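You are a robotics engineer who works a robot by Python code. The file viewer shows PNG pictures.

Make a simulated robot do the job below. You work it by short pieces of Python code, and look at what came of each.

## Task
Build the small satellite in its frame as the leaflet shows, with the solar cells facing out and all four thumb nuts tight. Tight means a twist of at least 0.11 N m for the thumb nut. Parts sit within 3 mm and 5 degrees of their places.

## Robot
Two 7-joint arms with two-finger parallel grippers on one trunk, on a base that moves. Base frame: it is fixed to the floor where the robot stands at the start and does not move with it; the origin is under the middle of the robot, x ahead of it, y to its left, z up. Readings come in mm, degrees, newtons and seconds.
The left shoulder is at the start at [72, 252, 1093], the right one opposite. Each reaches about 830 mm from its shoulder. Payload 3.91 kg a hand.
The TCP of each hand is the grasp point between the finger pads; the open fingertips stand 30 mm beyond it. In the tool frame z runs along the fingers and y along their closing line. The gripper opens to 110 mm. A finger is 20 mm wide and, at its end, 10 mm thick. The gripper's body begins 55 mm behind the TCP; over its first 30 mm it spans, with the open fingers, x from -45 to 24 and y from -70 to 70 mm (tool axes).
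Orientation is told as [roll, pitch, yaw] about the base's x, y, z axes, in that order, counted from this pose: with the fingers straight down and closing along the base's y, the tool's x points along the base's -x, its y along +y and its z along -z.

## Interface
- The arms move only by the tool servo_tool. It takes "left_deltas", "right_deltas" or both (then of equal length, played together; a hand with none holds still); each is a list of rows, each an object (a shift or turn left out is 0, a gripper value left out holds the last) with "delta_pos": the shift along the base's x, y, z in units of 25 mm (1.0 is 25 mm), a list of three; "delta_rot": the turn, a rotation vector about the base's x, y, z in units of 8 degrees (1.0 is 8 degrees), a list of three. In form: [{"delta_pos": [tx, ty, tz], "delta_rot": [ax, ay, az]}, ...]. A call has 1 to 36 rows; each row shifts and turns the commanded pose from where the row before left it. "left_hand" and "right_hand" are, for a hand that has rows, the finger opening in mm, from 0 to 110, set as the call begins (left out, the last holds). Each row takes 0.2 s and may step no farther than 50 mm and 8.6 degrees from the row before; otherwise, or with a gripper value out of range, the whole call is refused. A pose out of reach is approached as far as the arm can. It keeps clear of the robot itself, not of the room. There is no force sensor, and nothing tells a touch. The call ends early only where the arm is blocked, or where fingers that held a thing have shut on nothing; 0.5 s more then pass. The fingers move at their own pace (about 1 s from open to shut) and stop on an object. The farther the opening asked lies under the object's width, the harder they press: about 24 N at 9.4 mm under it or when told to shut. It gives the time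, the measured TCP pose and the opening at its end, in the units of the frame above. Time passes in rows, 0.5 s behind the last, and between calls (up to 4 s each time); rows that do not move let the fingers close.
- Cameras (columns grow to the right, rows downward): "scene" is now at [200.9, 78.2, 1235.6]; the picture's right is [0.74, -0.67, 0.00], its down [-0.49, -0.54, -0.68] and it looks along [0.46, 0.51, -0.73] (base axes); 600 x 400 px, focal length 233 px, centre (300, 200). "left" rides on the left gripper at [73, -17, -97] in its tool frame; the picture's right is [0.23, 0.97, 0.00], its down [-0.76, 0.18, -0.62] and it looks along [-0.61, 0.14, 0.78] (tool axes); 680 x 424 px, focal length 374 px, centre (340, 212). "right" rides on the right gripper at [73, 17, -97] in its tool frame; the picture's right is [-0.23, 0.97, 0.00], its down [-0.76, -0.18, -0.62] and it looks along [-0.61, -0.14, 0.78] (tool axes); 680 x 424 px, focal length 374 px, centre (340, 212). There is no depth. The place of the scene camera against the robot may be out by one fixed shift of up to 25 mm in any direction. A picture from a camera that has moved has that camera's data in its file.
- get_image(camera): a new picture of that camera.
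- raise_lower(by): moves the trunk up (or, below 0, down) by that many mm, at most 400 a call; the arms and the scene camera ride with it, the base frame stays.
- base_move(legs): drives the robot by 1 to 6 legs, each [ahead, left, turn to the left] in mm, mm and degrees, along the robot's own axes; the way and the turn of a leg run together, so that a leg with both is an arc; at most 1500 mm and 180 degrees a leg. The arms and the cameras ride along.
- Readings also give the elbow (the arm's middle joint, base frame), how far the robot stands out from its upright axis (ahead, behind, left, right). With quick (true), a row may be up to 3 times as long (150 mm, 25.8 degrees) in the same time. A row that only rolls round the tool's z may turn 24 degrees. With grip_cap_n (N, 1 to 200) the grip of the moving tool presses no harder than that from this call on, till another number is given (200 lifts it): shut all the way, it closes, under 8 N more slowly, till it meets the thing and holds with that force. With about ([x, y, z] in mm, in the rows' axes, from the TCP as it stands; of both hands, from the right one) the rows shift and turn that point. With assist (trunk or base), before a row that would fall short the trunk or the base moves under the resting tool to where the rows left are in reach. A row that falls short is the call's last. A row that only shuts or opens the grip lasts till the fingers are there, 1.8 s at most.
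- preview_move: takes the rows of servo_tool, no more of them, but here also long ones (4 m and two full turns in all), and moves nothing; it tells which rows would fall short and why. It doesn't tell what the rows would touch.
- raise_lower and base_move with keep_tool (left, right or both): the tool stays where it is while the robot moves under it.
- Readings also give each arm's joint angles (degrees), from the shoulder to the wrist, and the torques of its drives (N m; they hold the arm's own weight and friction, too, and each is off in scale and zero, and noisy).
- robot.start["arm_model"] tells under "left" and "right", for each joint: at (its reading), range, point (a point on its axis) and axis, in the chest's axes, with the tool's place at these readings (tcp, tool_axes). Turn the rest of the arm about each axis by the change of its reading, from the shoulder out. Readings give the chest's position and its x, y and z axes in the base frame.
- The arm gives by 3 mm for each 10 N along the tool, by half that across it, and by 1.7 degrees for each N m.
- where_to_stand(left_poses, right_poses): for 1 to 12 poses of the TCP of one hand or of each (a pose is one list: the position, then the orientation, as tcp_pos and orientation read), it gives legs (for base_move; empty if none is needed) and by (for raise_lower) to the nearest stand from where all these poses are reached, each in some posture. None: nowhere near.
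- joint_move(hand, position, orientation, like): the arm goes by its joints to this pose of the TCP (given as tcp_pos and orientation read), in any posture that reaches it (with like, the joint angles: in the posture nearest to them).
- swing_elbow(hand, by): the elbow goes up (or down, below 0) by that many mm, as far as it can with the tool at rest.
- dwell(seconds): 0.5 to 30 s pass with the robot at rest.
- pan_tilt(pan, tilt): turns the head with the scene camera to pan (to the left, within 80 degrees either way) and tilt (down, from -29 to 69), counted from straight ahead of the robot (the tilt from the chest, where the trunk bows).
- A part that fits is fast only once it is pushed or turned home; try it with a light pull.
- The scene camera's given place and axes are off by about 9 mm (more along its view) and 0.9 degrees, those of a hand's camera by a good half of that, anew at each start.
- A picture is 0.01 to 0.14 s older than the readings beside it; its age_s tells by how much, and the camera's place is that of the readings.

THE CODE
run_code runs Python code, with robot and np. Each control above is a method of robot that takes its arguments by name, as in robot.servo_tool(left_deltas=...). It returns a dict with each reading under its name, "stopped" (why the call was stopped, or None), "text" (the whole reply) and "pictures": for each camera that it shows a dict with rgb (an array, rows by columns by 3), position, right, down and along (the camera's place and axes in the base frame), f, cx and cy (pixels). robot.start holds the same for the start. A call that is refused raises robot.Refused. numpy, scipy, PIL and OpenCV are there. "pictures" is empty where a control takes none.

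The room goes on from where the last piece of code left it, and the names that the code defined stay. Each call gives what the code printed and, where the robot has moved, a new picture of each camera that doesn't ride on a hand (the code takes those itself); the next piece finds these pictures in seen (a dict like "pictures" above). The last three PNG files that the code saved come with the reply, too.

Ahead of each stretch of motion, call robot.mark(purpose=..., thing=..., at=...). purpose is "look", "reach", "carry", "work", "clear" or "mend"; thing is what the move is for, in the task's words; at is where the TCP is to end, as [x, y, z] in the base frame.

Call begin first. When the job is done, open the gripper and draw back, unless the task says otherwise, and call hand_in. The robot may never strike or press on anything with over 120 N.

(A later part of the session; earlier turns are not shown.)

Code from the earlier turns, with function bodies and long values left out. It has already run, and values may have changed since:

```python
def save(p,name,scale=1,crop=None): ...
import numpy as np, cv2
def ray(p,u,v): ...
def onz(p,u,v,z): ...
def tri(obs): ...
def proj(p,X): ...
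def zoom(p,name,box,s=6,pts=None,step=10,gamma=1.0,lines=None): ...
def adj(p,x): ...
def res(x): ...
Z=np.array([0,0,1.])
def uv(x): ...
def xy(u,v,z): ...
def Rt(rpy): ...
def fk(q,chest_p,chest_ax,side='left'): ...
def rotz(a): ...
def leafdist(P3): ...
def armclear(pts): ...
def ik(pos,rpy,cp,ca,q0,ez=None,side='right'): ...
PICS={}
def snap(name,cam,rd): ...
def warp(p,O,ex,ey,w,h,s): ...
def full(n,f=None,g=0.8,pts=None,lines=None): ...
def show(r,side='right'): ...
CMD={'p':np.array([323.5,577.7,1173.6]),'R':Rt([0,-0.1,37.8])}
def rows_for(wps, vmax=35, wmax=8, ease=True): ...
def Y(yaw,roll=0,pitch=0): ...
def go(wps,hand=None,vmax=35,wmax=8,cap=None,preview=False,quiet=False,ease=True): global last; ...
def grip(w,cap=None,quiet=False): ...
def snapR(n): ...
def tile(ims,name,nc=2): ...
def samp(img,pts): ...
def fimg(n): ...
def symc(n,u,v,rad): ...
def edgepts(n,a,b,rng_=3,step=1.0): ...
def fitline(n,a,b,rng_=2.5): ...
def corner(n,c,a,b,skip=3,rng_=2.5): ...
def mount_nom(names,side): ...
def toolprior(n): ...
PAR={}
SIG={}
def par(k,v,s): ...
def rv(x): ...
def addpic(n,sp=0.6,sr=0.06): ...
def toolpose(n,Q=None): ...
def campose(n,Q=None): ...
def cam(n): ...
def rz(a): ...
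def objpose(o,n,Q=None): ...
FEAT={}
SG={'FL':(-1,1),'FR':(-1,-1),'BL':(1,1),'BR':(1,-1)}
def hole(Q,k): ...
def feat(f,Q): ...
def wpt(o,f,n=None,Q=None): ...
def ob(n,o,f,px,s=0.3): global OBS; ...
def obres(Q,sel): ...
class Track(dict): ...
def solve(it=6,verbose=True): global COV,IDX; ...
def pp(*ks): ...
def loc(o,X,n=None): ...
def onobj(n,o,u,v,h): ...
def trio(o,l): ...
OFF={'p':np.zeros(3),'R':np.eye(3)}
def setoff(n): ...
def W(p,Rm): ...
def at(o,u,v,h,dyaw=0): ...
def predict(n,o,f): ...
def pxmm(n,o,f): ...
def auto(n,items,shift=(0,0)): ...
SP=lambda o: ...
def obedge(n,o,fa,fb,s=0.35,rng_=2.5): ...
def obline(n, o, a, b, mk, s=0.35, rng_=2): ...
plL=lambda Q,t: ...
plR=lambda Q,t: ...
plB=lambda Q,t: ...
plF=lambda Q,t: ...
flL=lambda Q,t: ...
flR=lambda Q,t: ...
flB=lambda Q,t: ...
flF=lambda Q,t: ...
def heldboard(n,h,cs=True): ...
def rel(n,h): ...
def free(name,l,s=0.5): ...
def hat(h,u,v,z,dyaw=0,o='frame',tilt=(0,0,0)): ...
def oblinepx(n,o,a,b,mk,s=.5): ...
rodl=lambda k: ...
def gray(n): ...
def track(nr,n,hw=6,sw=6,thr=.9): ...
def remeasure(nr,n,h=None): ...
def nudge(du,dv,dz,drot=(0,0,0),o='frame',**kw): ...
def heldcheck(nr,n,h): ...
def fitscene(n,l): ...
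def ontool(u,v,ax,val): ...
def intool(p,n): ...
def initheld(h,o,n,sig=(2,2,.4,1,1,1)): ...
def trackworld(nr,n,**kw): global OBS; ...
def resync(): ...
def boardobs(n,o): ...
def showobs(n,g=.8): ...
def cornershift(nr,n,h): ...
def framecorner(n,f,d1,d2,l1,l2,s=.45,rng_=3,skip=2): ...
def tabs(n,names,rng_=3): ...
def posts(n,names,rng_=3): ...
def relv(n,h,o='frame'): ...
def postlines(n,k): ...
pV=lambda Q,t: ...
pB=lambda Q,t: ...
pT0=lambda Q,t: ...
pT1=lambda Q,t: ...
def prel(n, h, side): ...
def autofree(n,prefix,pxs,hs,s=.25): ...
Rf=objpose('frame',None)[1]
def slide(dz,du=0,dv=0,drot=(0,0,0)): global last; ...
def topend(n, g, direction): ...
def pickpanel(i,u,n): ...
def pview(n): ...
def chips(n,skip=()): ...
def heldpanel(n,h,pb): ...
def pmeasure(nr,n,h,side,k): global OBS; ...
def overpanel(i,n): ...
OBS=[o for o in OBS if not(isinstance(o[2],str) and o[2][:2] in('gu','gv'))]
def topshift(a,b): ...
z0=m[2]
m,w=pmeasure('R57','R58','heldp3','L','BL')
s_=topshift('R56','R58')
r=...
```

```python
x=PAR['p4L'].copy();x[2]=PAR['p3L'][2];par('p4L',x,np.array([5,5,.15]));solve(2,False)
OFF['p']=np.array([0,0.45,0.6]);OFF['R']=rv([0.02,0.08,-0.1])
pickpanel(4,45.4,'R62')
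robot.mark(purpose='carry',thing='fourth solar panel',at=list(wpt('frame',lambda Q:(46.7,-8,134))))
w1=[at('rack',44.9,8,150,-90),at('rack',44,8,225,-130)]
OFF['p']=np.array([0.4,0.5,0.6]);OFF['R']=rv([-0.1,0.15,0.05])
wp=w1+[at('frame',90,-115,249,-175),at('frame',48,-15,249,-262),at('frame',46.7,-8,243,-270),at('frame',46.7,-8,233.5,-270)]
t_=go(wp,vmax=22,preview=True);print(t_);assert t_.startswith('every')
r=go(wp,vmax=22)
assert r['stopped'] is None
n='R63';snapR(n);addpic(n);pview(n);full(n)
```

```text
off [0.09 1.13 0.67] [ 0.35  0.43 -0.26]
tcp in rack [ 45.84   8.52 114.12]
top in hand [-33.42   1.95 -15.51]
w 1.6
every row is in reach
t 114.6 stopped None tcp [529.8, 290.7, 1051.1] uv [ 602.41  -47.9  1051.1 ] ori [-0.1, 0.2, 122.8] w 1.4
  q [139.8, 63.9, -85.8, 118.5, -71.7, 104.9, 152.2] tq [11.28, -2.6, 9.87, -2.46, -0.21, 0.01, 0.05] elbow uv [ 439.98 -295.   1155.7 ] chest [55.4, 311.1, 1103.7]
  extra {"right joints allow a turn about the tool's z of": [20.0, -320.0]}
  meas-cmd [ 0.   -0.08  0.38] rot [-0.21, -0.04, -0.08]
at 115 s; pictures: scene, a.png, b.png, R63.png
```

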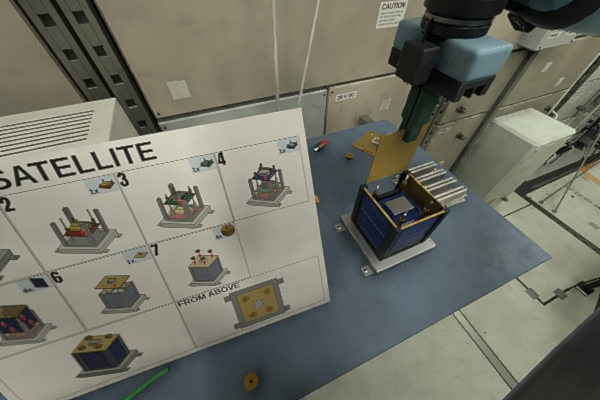

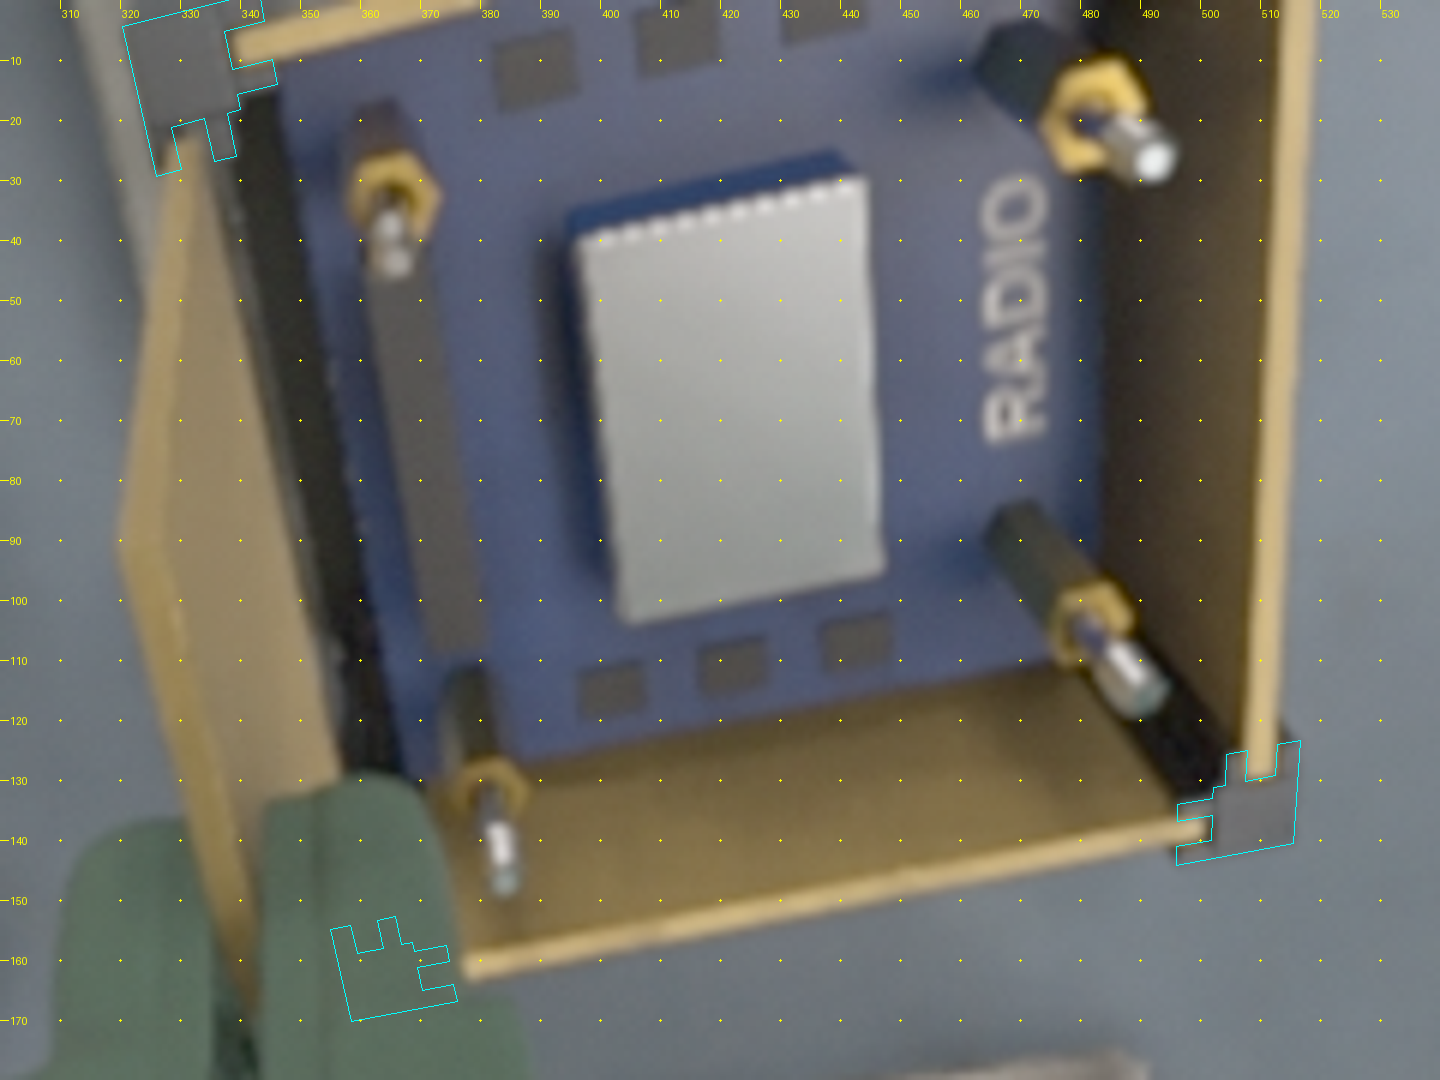

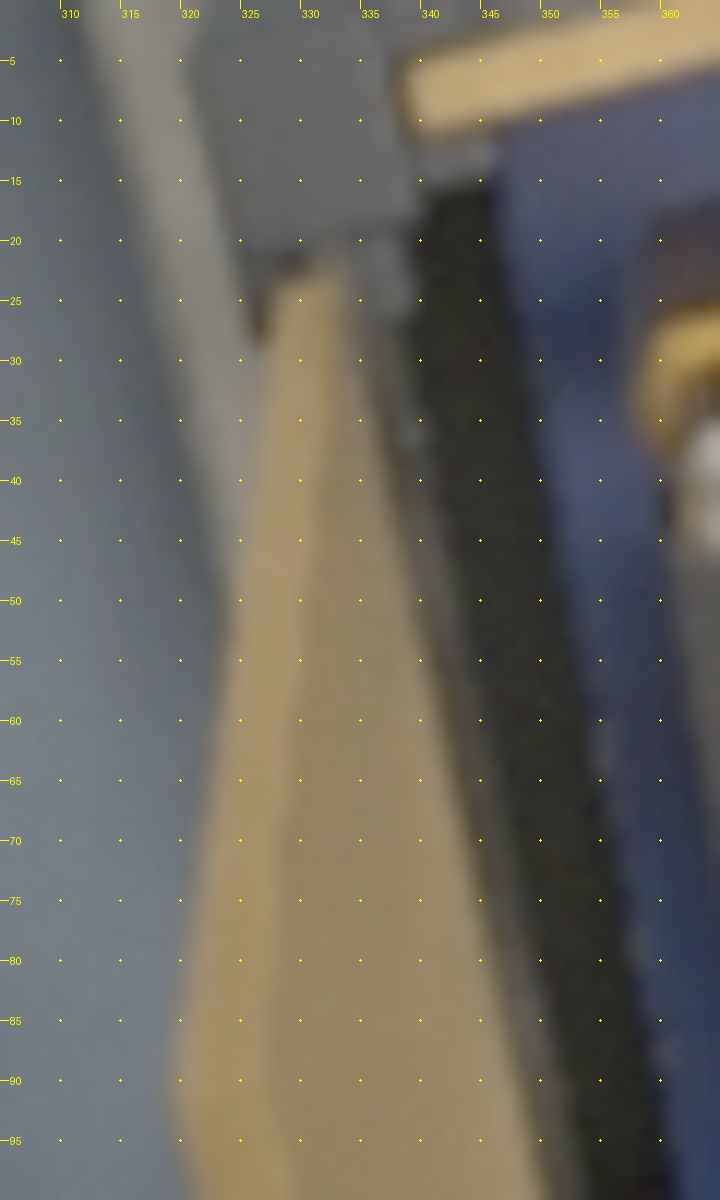

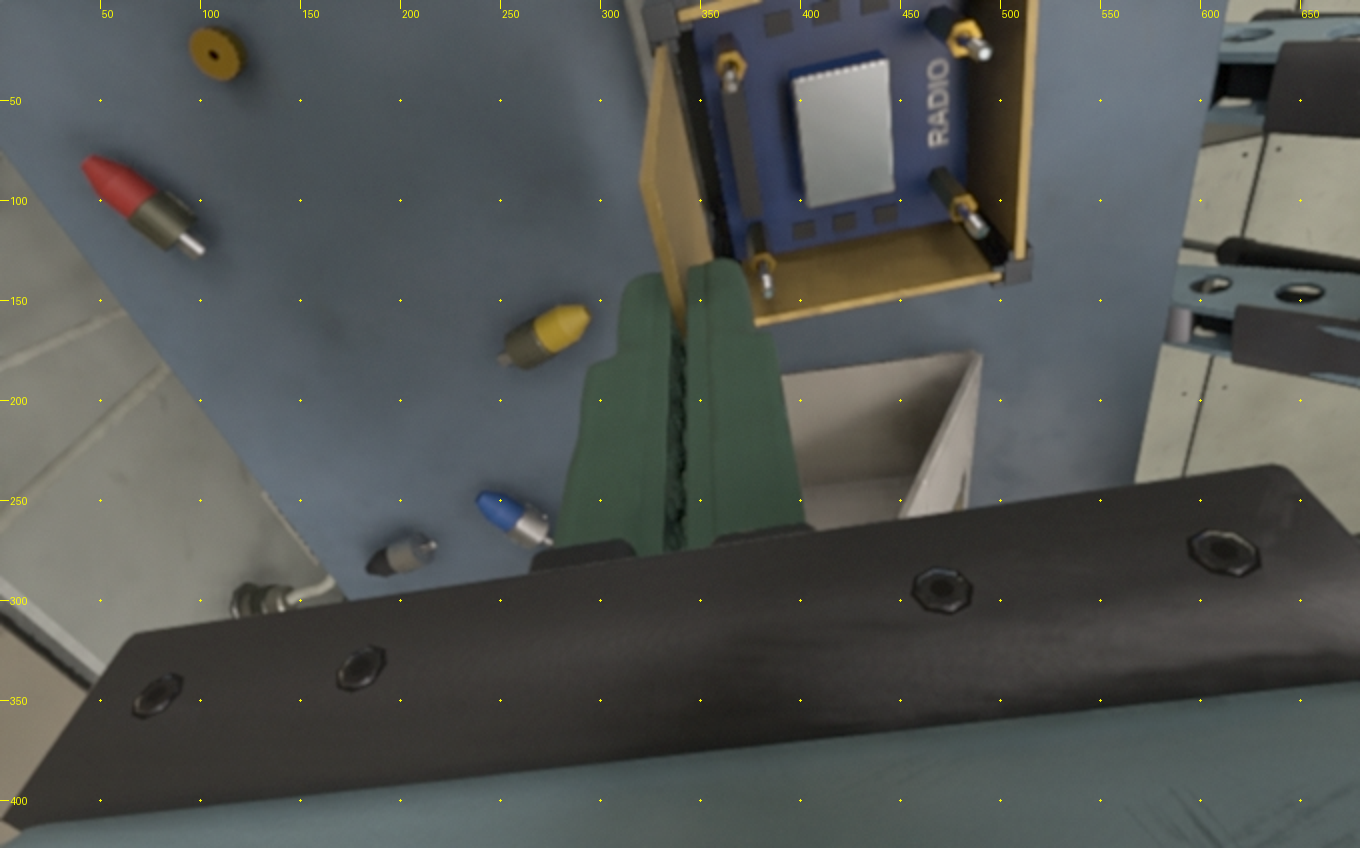

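```python
n='R63'
for k,px,s in [('tipBR',(366.2,43.3),.35),('tipFR',(492.2,26.8),.3),('tipBL',(384.2,146.9),.4),('tipFL',(490.7,115.7),.6),('postFL',(515.8,140.3),.5),('postBR',(320.3,5.3),.5),('guBR',(331.5,19.9),.6)]: ob(n,'frame',k,px,s)
chips(n);auto(n,[('nut1','nut')]);obline(n,'frame',(313,3),(321.5,42),plB)
obline(n,'frame',(321,8),(325.5,27),lambda Q,t:(Q['pw'][0],t,Q['posth'][0]))
heldpanel(n,'heldp4',(330.4,22.8));ob(n,'heldp4','pTop',(322.8,91),1.0)
solve(4);pp('heldp4','Mright','zt');setoff(n);m,w=prel(n,'heldp4','B')
zoom(PICS[n],'b.png',(310,0,360,50),14,gamma=.7,step=5,lines=[postlines(n,'BR')])
```

```text
rms 0.63 625
  out ('R30', 'world', 'p1L') [ 1.59 -0.1 ]
  out ('R63', 'heldp4', 'pBot') [0.61 1.66]
heldp4 [   8.85   -0.12 -109.68    0.03   -0.38    0.  ] +- [0.2  0.07 0.38 0.08 0.09 0.08]
Mright [ 0.87 -1.35 -5.6   0.37  0.44 -0.36] +- [0.14 0.09 0.27 0.02 0.03 0.04]
zt [817.82] +- [0.26]
off [0.3  0.86 0.13] [-0.2  -0.05 -0.06]
near [ 47.08 -40.76 123.19] far [ 47.23  42.47 123.46] mid err [0.46 0.85 2.85] rot err [ 0.19 -0.08 -0.11]
at 115 s; pictures: b.png
```

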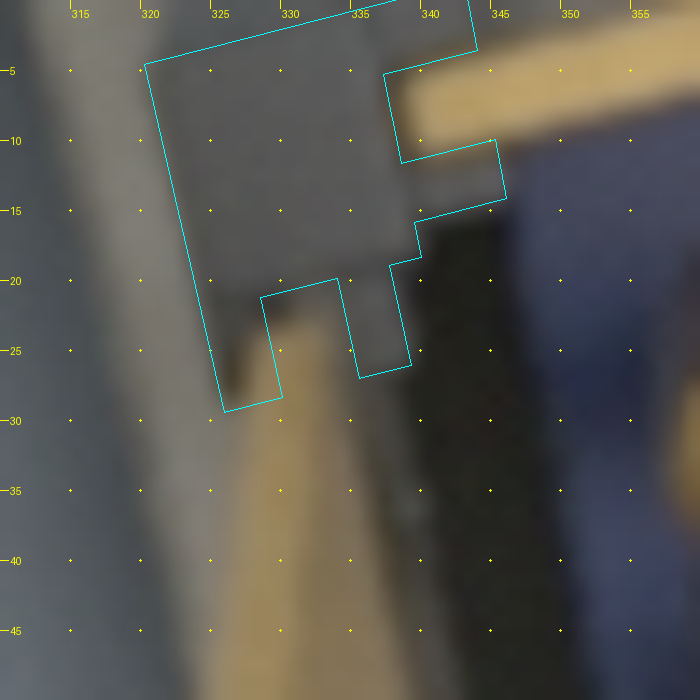

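```python
SIG['heldp4'][4]=.5;SIG['heldp4'][0]=1;ob('R63','heldp4','pBot',(330.4,23.1),.3);solve(3,False);m,w=prel('R63','heldp4','B')
r=nudge(-0.3,-0.15,-2,vmax=1)
m,w=pmeasure('R63','R64','heldp4','B','BR')
if abs(m[0]+0.1)<0.45 and -0.3<m[1]<0.55:
    r=nudge(0,0,-4,vmax=1.3)
    m,w=pmeasure('R64','R65','heldp4','B','BR')
    tile([zoom(PICS[k],None,(305,0,365,110),8,gamma=.6,step=5) for k in('R64','R65')],'a.png')
```

```text
near [ 47.1  -41.49 123.67] far [ 47.24  41.73 122.92] mid err [0.47 0.12 2.81] rot err [-0.51 -0.1  -0.09]
t 115.5 stopped None tcp [529.4, 291.3, 1049.3] uv [ 602.41  -47.18 1049.3 ] ori [-0.1, 0.1, 122.8] w 1.4
  q [139.7, 64.0, -85.8, 118.6, -71.9, 104.7, 152.1] tq [11.58, -2.63, 9.91, -2.63, -0.06, 0.13, 0.08] elbow uv [ 438.18 -295.01 1153.2 ] chest [55.3, 311.1, 1103.7]
  extra {"right joints allow a turn about the tool's z of": [20.0, -320.0]}
  meas-cmd [-0.23  0.8   0.58] rot [-0.13, 0.01, -0.08]
tracked 11 top [321.27  81.62]
off [0.46 1.13 0.95] [-0.13 -0.03  0.04]
near [ 47.18 -41.41 122.43] far [ 47.18  41.81 121.78] mid err [0.48 0.2  1.63] rot err [-0.45 -0.12 -0.  ]
at 116 s; pictures: scene, b.png
```

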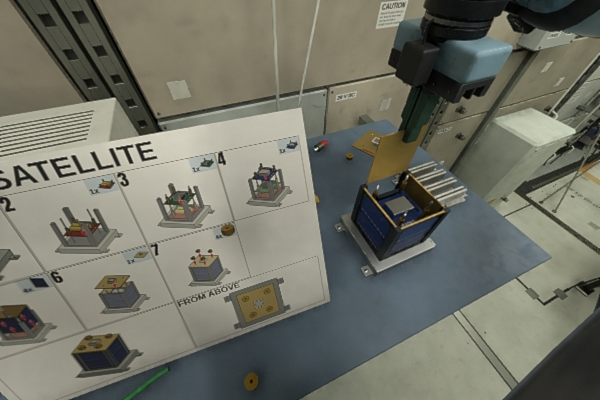

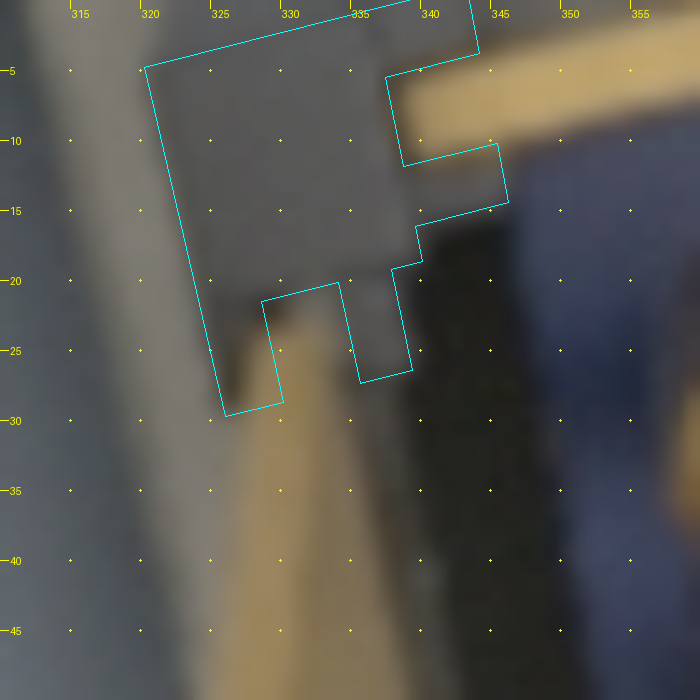

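```python
p0=CMD['p']+Rf@np.array([-0.35,-0.05,-0.8])
r=go([(p0,CMD['R']),(p0-Z*3.4,CMD['R'])],vmax=0.9)
m,w=pmeasure('R64','R65','heldp4','B','BR')
tile([zoom(PICS[k],None,(305,0,365,110),8,gamma=.6,step=5) for k in('R64','R65')],'a.png')
```

```text
t 116.8 stopped None tcp [529.8, 291.1, 1046.2] uv [ 602.63  -47.57 1046.2 ] ori [-0.1, 0.1, 122.8] w 1.4
  q [139.2, 64.3, -86.0, 119.0, -72.3, 104.3, 152.0] tq [11.43, -2.62, 9.7, -2.46, -0.12, 0.08, 0.09] elbow uv [ 436.64 -293.16 1152.4 ] chest [55.3, 311.1, 1103.7]
  extra {"right joints allow a turn about the tool's z of": [20.0, -320.0]}
  meas-cmd [0.44 0.84 1.68] rot [-0.13, 0.01, -0.08]
tracked 11 top [320.67  79.09]
off [0.96 0.93 1.15] [-0.13 -0.04  0.04]
near [ 47.18 -41.91 118.42] far [ 47.16  41.31 117.76] mid err [ 0.47 -0.3  -2.37] rot err [-0.45 -0.13  0.01]
at 117 s; pictures: scene, b.png, a.png
```

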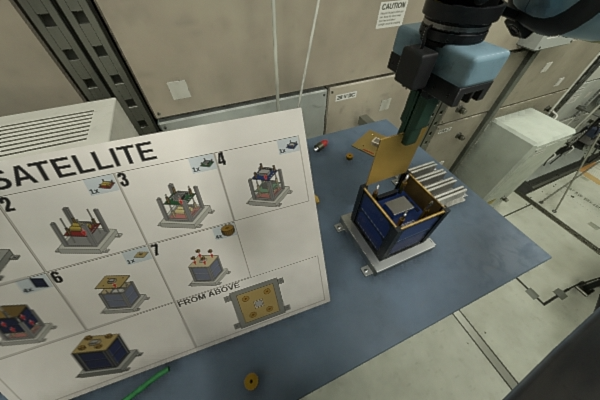

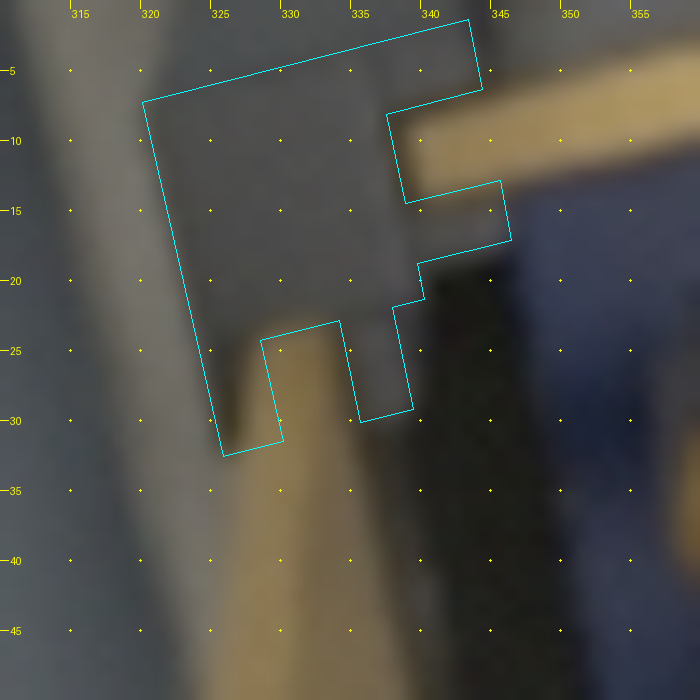

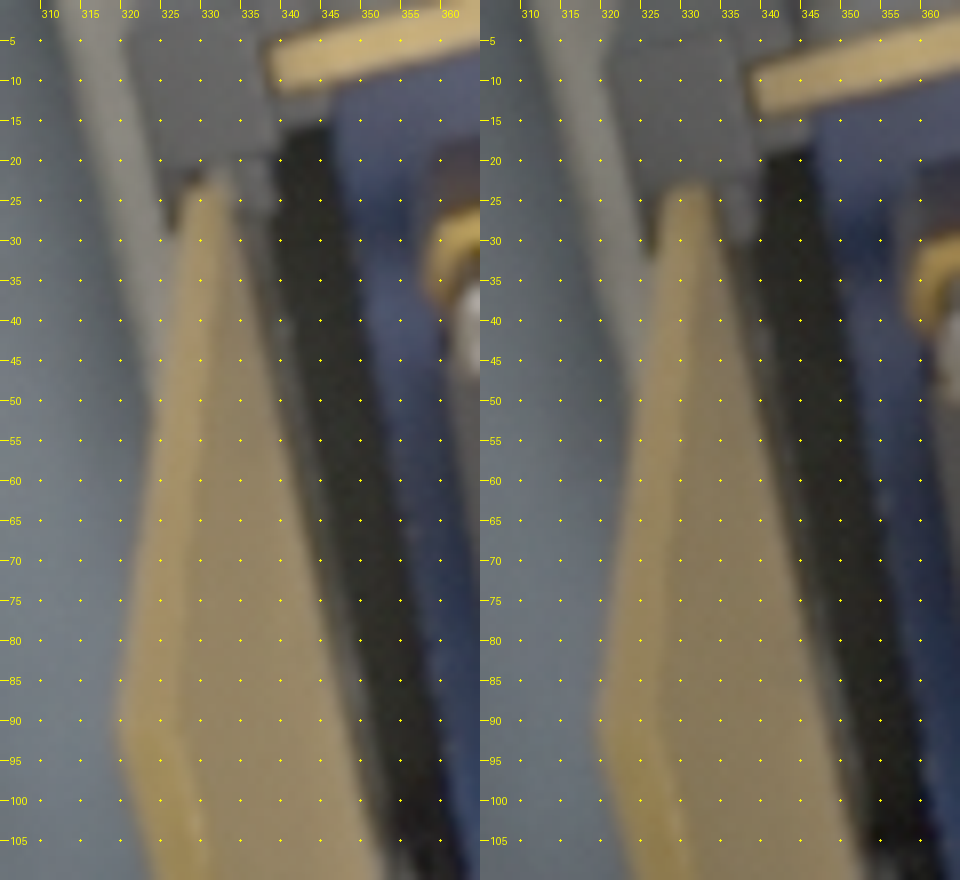

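```python
z0=m[2];r=nudge(-0.1,0,-5,vmax=2.5)
m,w=pmeasure('R65','R66','heldp4','B','BR');s_=topshift('R64','R66');print(s_)
assert m[2]<z0-4 and abs(s_[1])<=1
r=slide(25.2-(PAR['posth'][0]+m[2]),du=-.1,dv=-.3,drot=(.2,.05,0))
assert r['stopped'] is None and r['right_tcp_pos'][2]-CMD['p'][2]<3.5
snapR('R67')
robot.mark(purpose='clear',thing='fourth solar panel',at=list(wpt('frame',lambda Q:(46.7,-8,180))))
grip(15,quiet=True);snapR('R68');addpic('R68');full('R68',g=.6)
robot.mark(purpose='reach',thing='lid',at=list(wpt('lid',lambda Q:(0,0,37))))
OFF['p']=np.array([0.1,0.6,0.8]);OFF['R']=rv([-0.05,0.05,0.0])
r=go([(CMD['p']+Z*38,CMD['R']),at('frame',70,-18,182,-255),at('frame',160,-90,175,-165),at('lid',0,0,130,-5),at('lid',0,0,85)],vmax=30,wmax=8.4)
n='R69';snapR(n);addpic(n);full(n,pts=[predict(n,'lid','lh'+k) for k in SG])
```

```text
t 117.9 stopped None tcp [530.3, 291.2, 1040.6] uv [ 603.1   -47.76 1040.6 ] ori [-0.1, 0.1, 122.8] w 1.4
  q [138.7, 64.5, -86.1, 119.4, -72.8, 103.8, 152.0] tq [11.17, -2.34, 9.81, -2.33, -0.22, 0.04, 0.09] elbow uv [ 434.24 -294.81 1150.  ] chest [55.3, 311.1, 1103.7]
  extra {"right joints allow a turn about the tool's z of": [20.0, -320.0]}
  meas-cmd [1.02 0.99 1.08] rot [-0.13, 0.01, -0.08]
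tracked 11 top [320.74  79.39]
off [0.98 1.05 1.04] [-0.09 -0.02  0.01]
near [ 47.15 -41.73 113.28] far [ 47.17  41.49 112.69] mid err [ 0.46 -0.12 -7.47] rot err [-0.4  -0.13 -0.01]
(np.int64(0), np.int64(0), 0.98)
t 120.6 stopped None tcp [529.8, 289.9, 952.1] uv [601.97 -48.57 952.1 ] ori [-0.1, 0.1, 122.8] w 1.4
  q [131.0, 67.2, -92.9, 124.3, -82.8, 93.4, 152.0] tq [10.73, -1.57, 9.88, -1.38, 0.04, 0.06, 0.03] elbow uv [ 430.71 -301.83 1119.3 ] chest [54.6, 311.5, 1101.6]
  extra {"right joints allow a turn about the tool's z of": [20.0, -320.0]}
  meas-cmd [ 0.45 -0.    0.37]
t 127.2 stopped None tcp [784.5, 274.4, 901.8] uv [ 806.34 -201.36  901.8 ] ori [0.0, 0.0, -31.1] w 15.6
  q [121.4, 52.0, -91.6, 61.4, -89.1, 89.6, -101.8] tq [16.81, -1.09, 9.76, -0.82, -0.11, 0.04, 0.06] elbow uv [ 501.95 -247.29 1096.2 ] chest [55.3, 311.2, 1101.3]
  extra {"right joints allow a turn about the tool's z of": [270.0, -70.0]}
  meas-cmd [ 0.02 -0.29 -0.26] rot [-0.05, 0.05, -0.06]
at 127 s; pictures: scene, b.png, R68.png, R69.png
```

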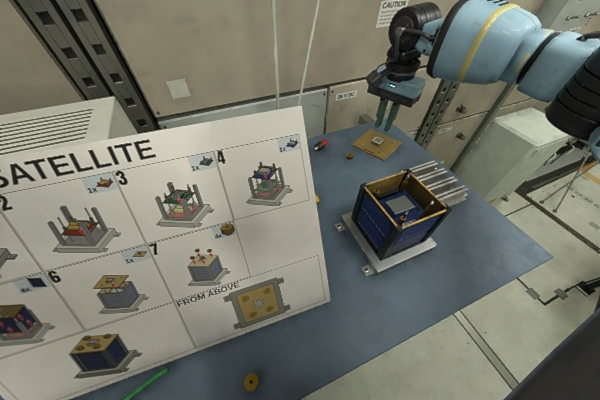

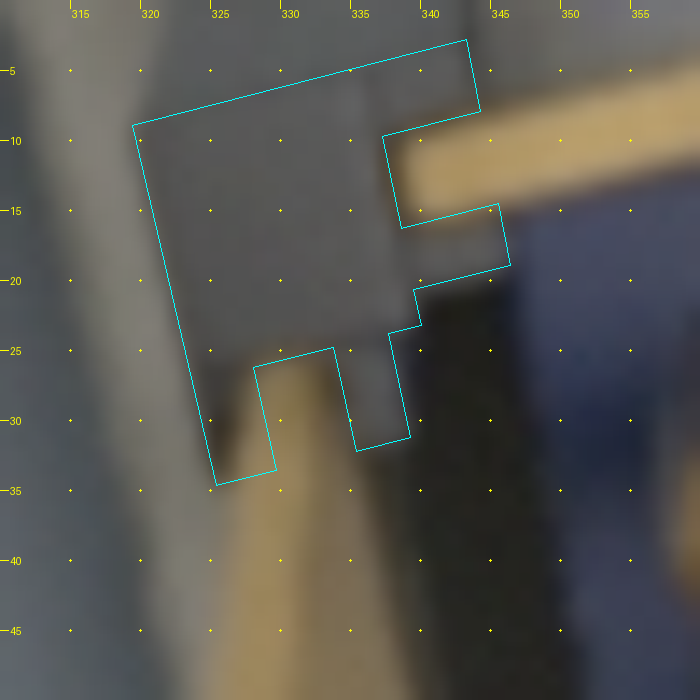

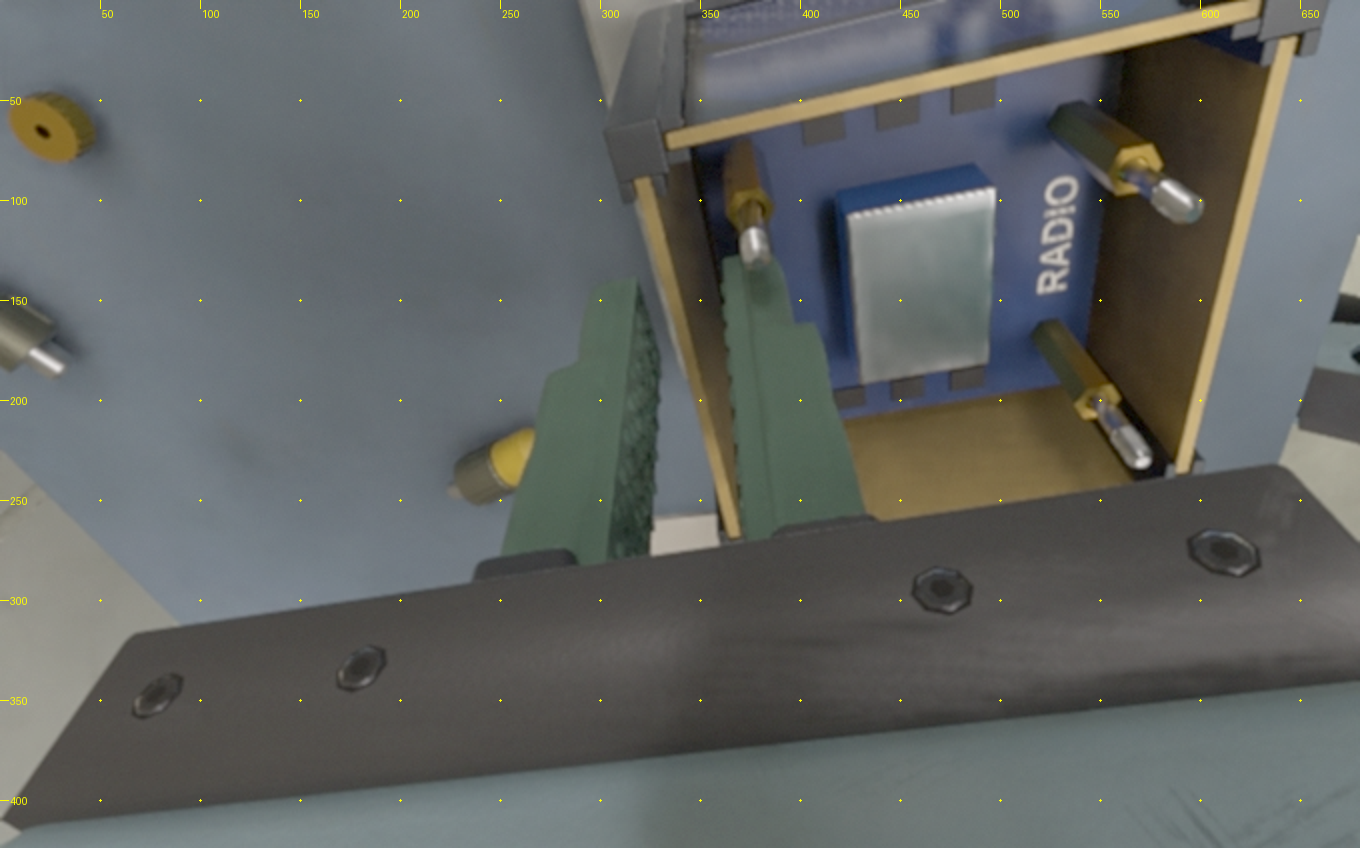

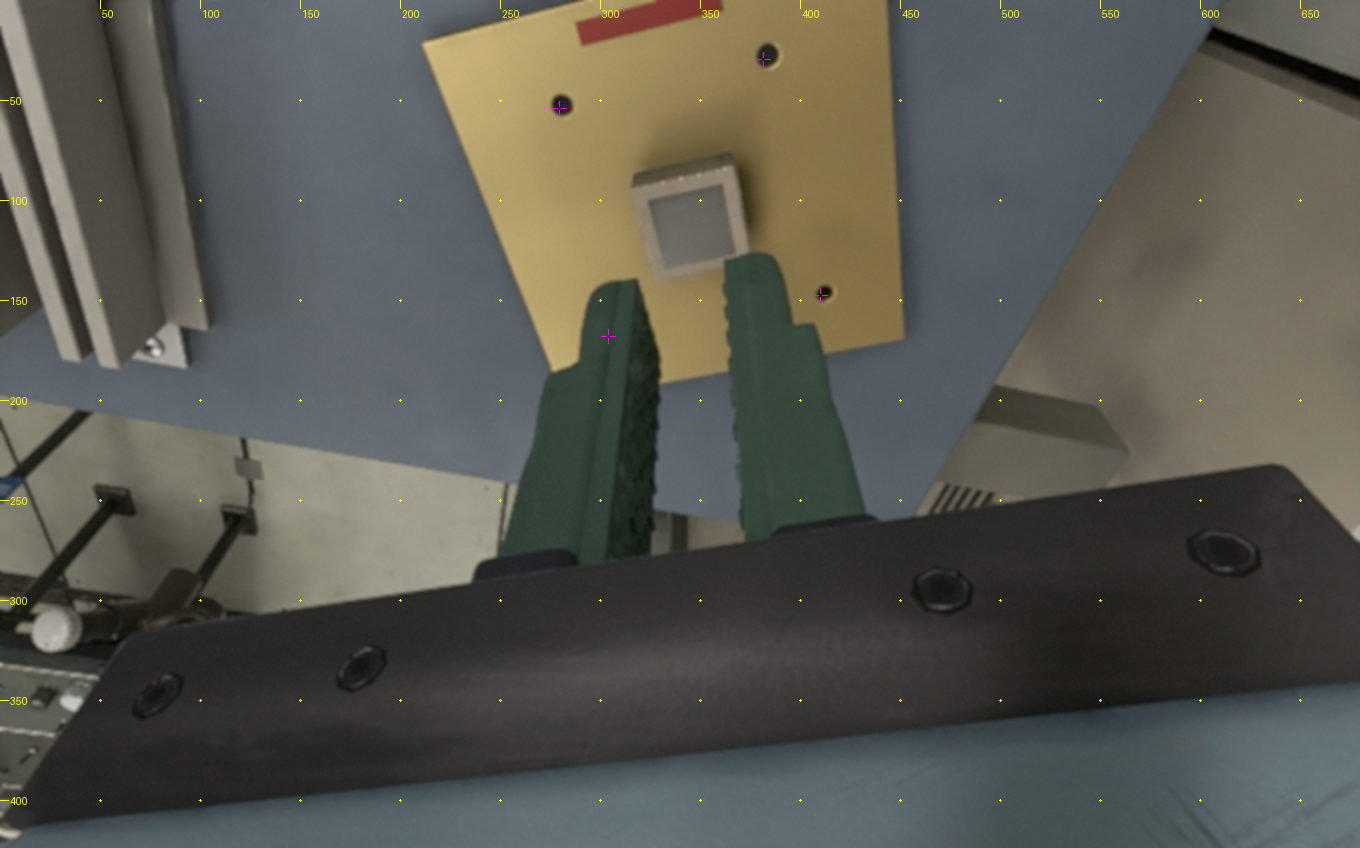

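```python
for k in SG: FEAT['lh'+k]=lambda Q,k=k:(*hole(Q,k),Q['lidd'][1]/2)
lidL=lambda Q,t:(t,Q['lidd'][0],Q['lidd'][1]);lidR=lambda Q,t:(t,-Q['lidd'][0],Q['lidd'][1]);lidB=lambda Q,t:(Q['lidd'][0],t,Q['lidd'][1])
n='R69';auto(n,[('lid','lhFL'),('lid','lhFR'),('lid','lhBL')])
obline(n,'lid',(214,30),(272,177),lidR);obline(n,'lid',(444.3,5),(452.3,162),lidL);obline(n,'lid',(415,176),(449,170.3),lidB);obline(n,'lid',(333,191.3),(362,186),lidB)
solve(4);pp('lid','lidd');setoff(n)
for px in[(316,94),(367,82),(375,127),(328,140.5)]: print(onobj(n,'lid',*px,15))
OFF['R']=rv([-0.05,0.05,-0.03])
r=go([at('lid',0,0,70),at('lid',0,0,37)],hand=38,vmax=10)
n='R70';snapR(n);addpic(n);auto(n,[('lid','lhFL'),('lid','lhFR')]);solve(2,False)
def lidedges(n,o):
    for mk,t0,t1 in((lidR,-46,0),(lidL,-42,-5)): obline(n,o,predict(n,o,lambda Q:mk(Q,t0)),predict(n,o,lambda Q:mk(Q,t1)),mk,.35,3)
lidedges(n,'lid');solve(3);setoff(n);print(loc('lid',toolpose(n)[0]));showobs(n)
r=grip(12,cap=18);snapR('R71');full('R71')
```

```text
rms 0.68 669
  out ('R14', 'frame', <function obline.<locals>.<lambda> at 0x7f720f1b93a0>) [-1.11  0.  ]
  out ('R30', 'world', 'p1L') [ 1.6 -0.1]
  out ('R65', 'frame', 'guBR') [0.39 2.9 ]
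  out ('R66', 'blueF', 'chip-11') [-1.33  0.07]
lid [785.84 275.02 -30.97] +- [0.28 0.23 0.09]
lidd [50.25  3.7 ] +- [0.15 0.45]
off [ 1.51 -0.7  -0.22] [-0.08  0.01 -0.03]
[-12.93 -11.58  15.  ]
[-13.2   12.53  15.  ]
[ 9.43 12.39 15.  ]
[ 11.5  -11.93  15.  ]
t 128.6 stopped None tcp [784.0, 275.4, 857.4] uv [ 806.47 -200.25  857.4 ] ori [0.0, 0.0, -31.1] w 38.5
  q [116.6, 51.4, -91.8, 60.7, -89.8, 84.7, -101.9] tq [17.46, 0.1, 9.33, -0.5, -0.08, 0.03, 0.09] elbow uv [ 502.16 -245.51 1075.3 ] chest [55.4, 311.2, 1101.3]
  extra {"right joints allow a turn about the tool's z of": [270.0, -70.0]}
  meas-cmd [-0.34 -0.32  2.11] rot [-0.05, 0.05, -0.16]
rms 0.69 675
  out ('R14', 'frame', <function obline.<locals>.<lambda> at 0x7f720f1b93a0>) [-1.08  0.  ]
  out ('R30', 'world', 'p1L') [ 1.56 -0.1 ]
  out ('R65', 'frame', 'guBR') [0.38 2.88]
  out ('R66', 'blueF', 'chip-11') [-1.3   0.07]
  out ('R70', 'lid', 'lhFR') [ 1.77 -0.4 ]
off [ 1.   -0.29  0.51] [-0.12  0.06 -0.16]
[-0.29  0.16 37.55]
t 129.6 stopped None tcp [784.0, 275.4, 857.4] uv [ 806.47 -200.25  857.4 ] ori [0.0, -0.1, -30.6] w 24.4
  q [116.6, 51.4, -91.8, 60.7, -89.8, 84.7, -102.4] tq [17.28, 0.15, 9.39, -0.5, -0.02, 0.07, 0.09] elbow uv [ 502.16 -245.51 1075.3 ] chest [55.3, 311.2, 1101.3]
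  extra {"right joints allow a turn about the tool's z of": [270.0, -70.0]}
  meas-cmd [-0.34 -0.32  2.11] rot [-0.1, -0.04, 0.34]
at 130 s; pictures: scene, R70.png, R71.png
```

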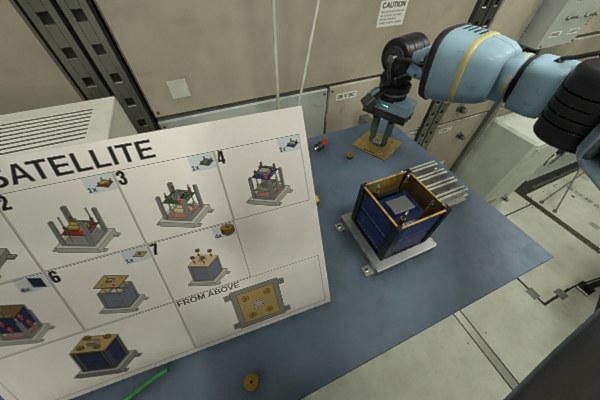

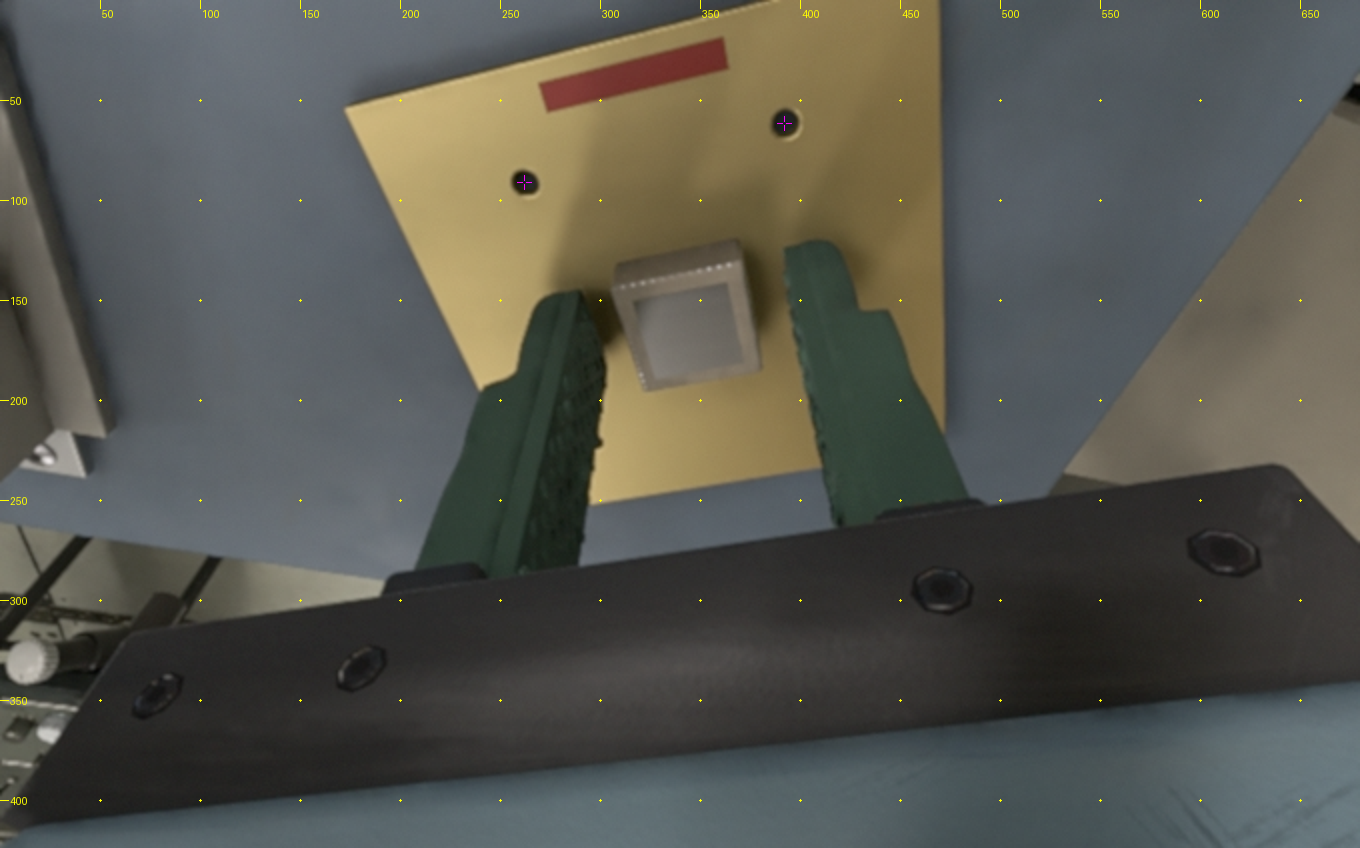

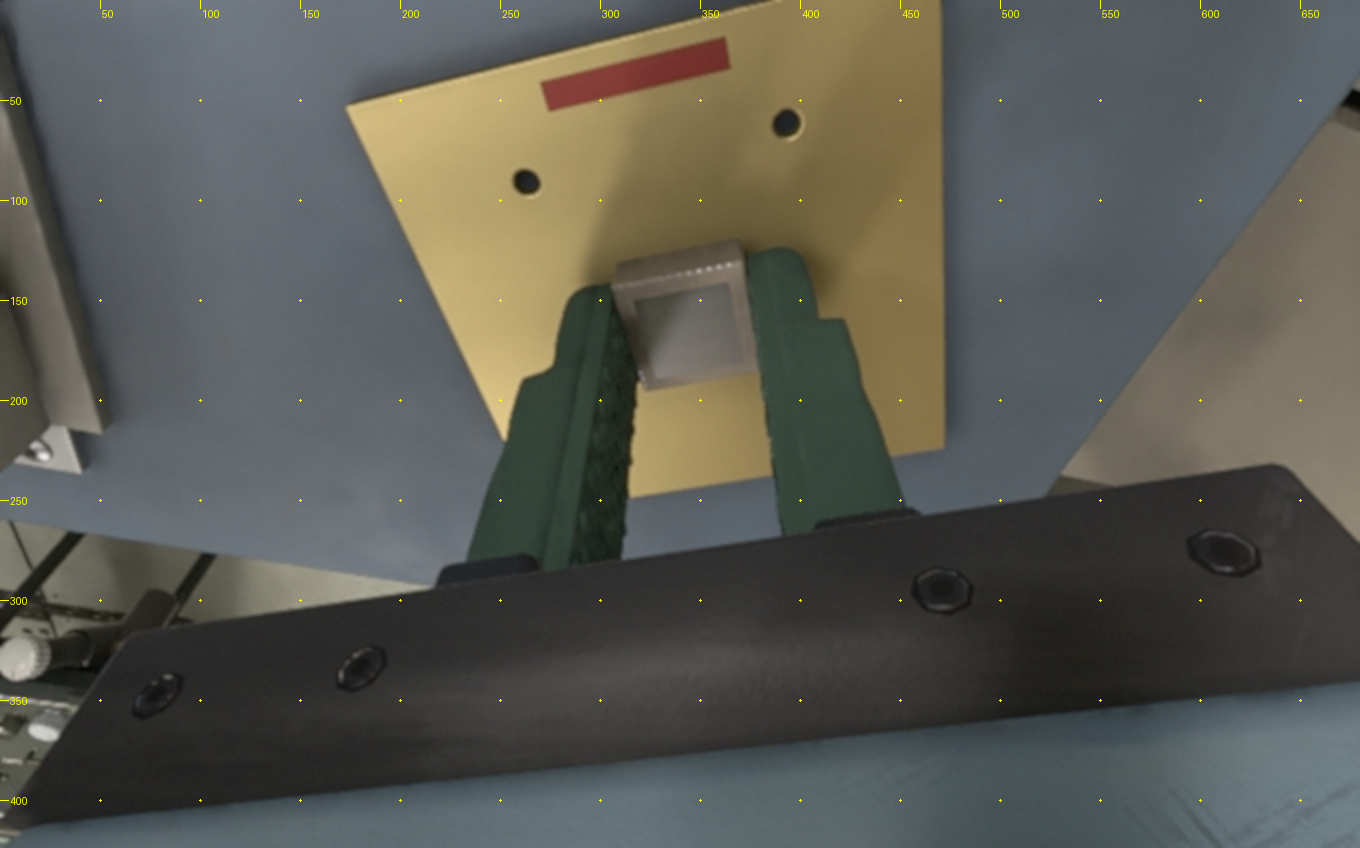

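```python
OBS=[o for o,e in zip(OBS,obres(PAR,OBS)) if np.linalg.norm(e)<3]
initheld('heldlid','lid','R70',(.5,.5,.3,.25,.25,.3))
OFF['p']=np.array([0.5,0.5,0.6]);OFF['R']=rv([-0.12,0.03,0.15])
robot.mark(purpose='carry',thing='lid',at=list(wpt('frame',lambda Q:(0,0,158))))
r=go([(CMD['p']+Z*70,CMD['R']),at('frame',190,-115,175,-42),at('frame',110,-65,196,-20),at('frame',8,-4,196,0),hat('heldlid',0,0,150),hat('heldlid',0,0,138)],vmax=24)
assert r['stopped'] is None
n='R72';snapR(n);addpic(n);full(n)
tile([zoom(PICS[k],None,(40,85,260,165),6,gamma=.7) for k in('R10','R72')]+[zoom(PICS['R44'],None,(135,55,355,135),6,gamma=.7)],'a.png',1)
```

```text
heldlid [  0.27  -0.12 -37.55   0.06   0.03   0.12]
t 133.8 stopped None tcp [486.6, 270.6, 993.9] uv [555.27 -40.99 993.9 ] ori [0.0, -0.2, 33.0] w 24.7
  q [131.0, 69.6, -82.8, 132.1, -75.6, 100.0, -111.0] tq [10.81, -1.63, 9.83, -2.01, 0.07, 0.11, 0.12] elbow uv [ 417.92 -309.1  1122.1 ] chest [55.5, 311.7, 1101.7]
  extra {"right joints allow a turn about the tool's z of": [280.0, -60.0]}
  meas-cmd [ 0.78 -1.51  0.69] rot [0.02, -0.08, 0.34]
at 134 s; pictures: scene, R72.png, a.png
```

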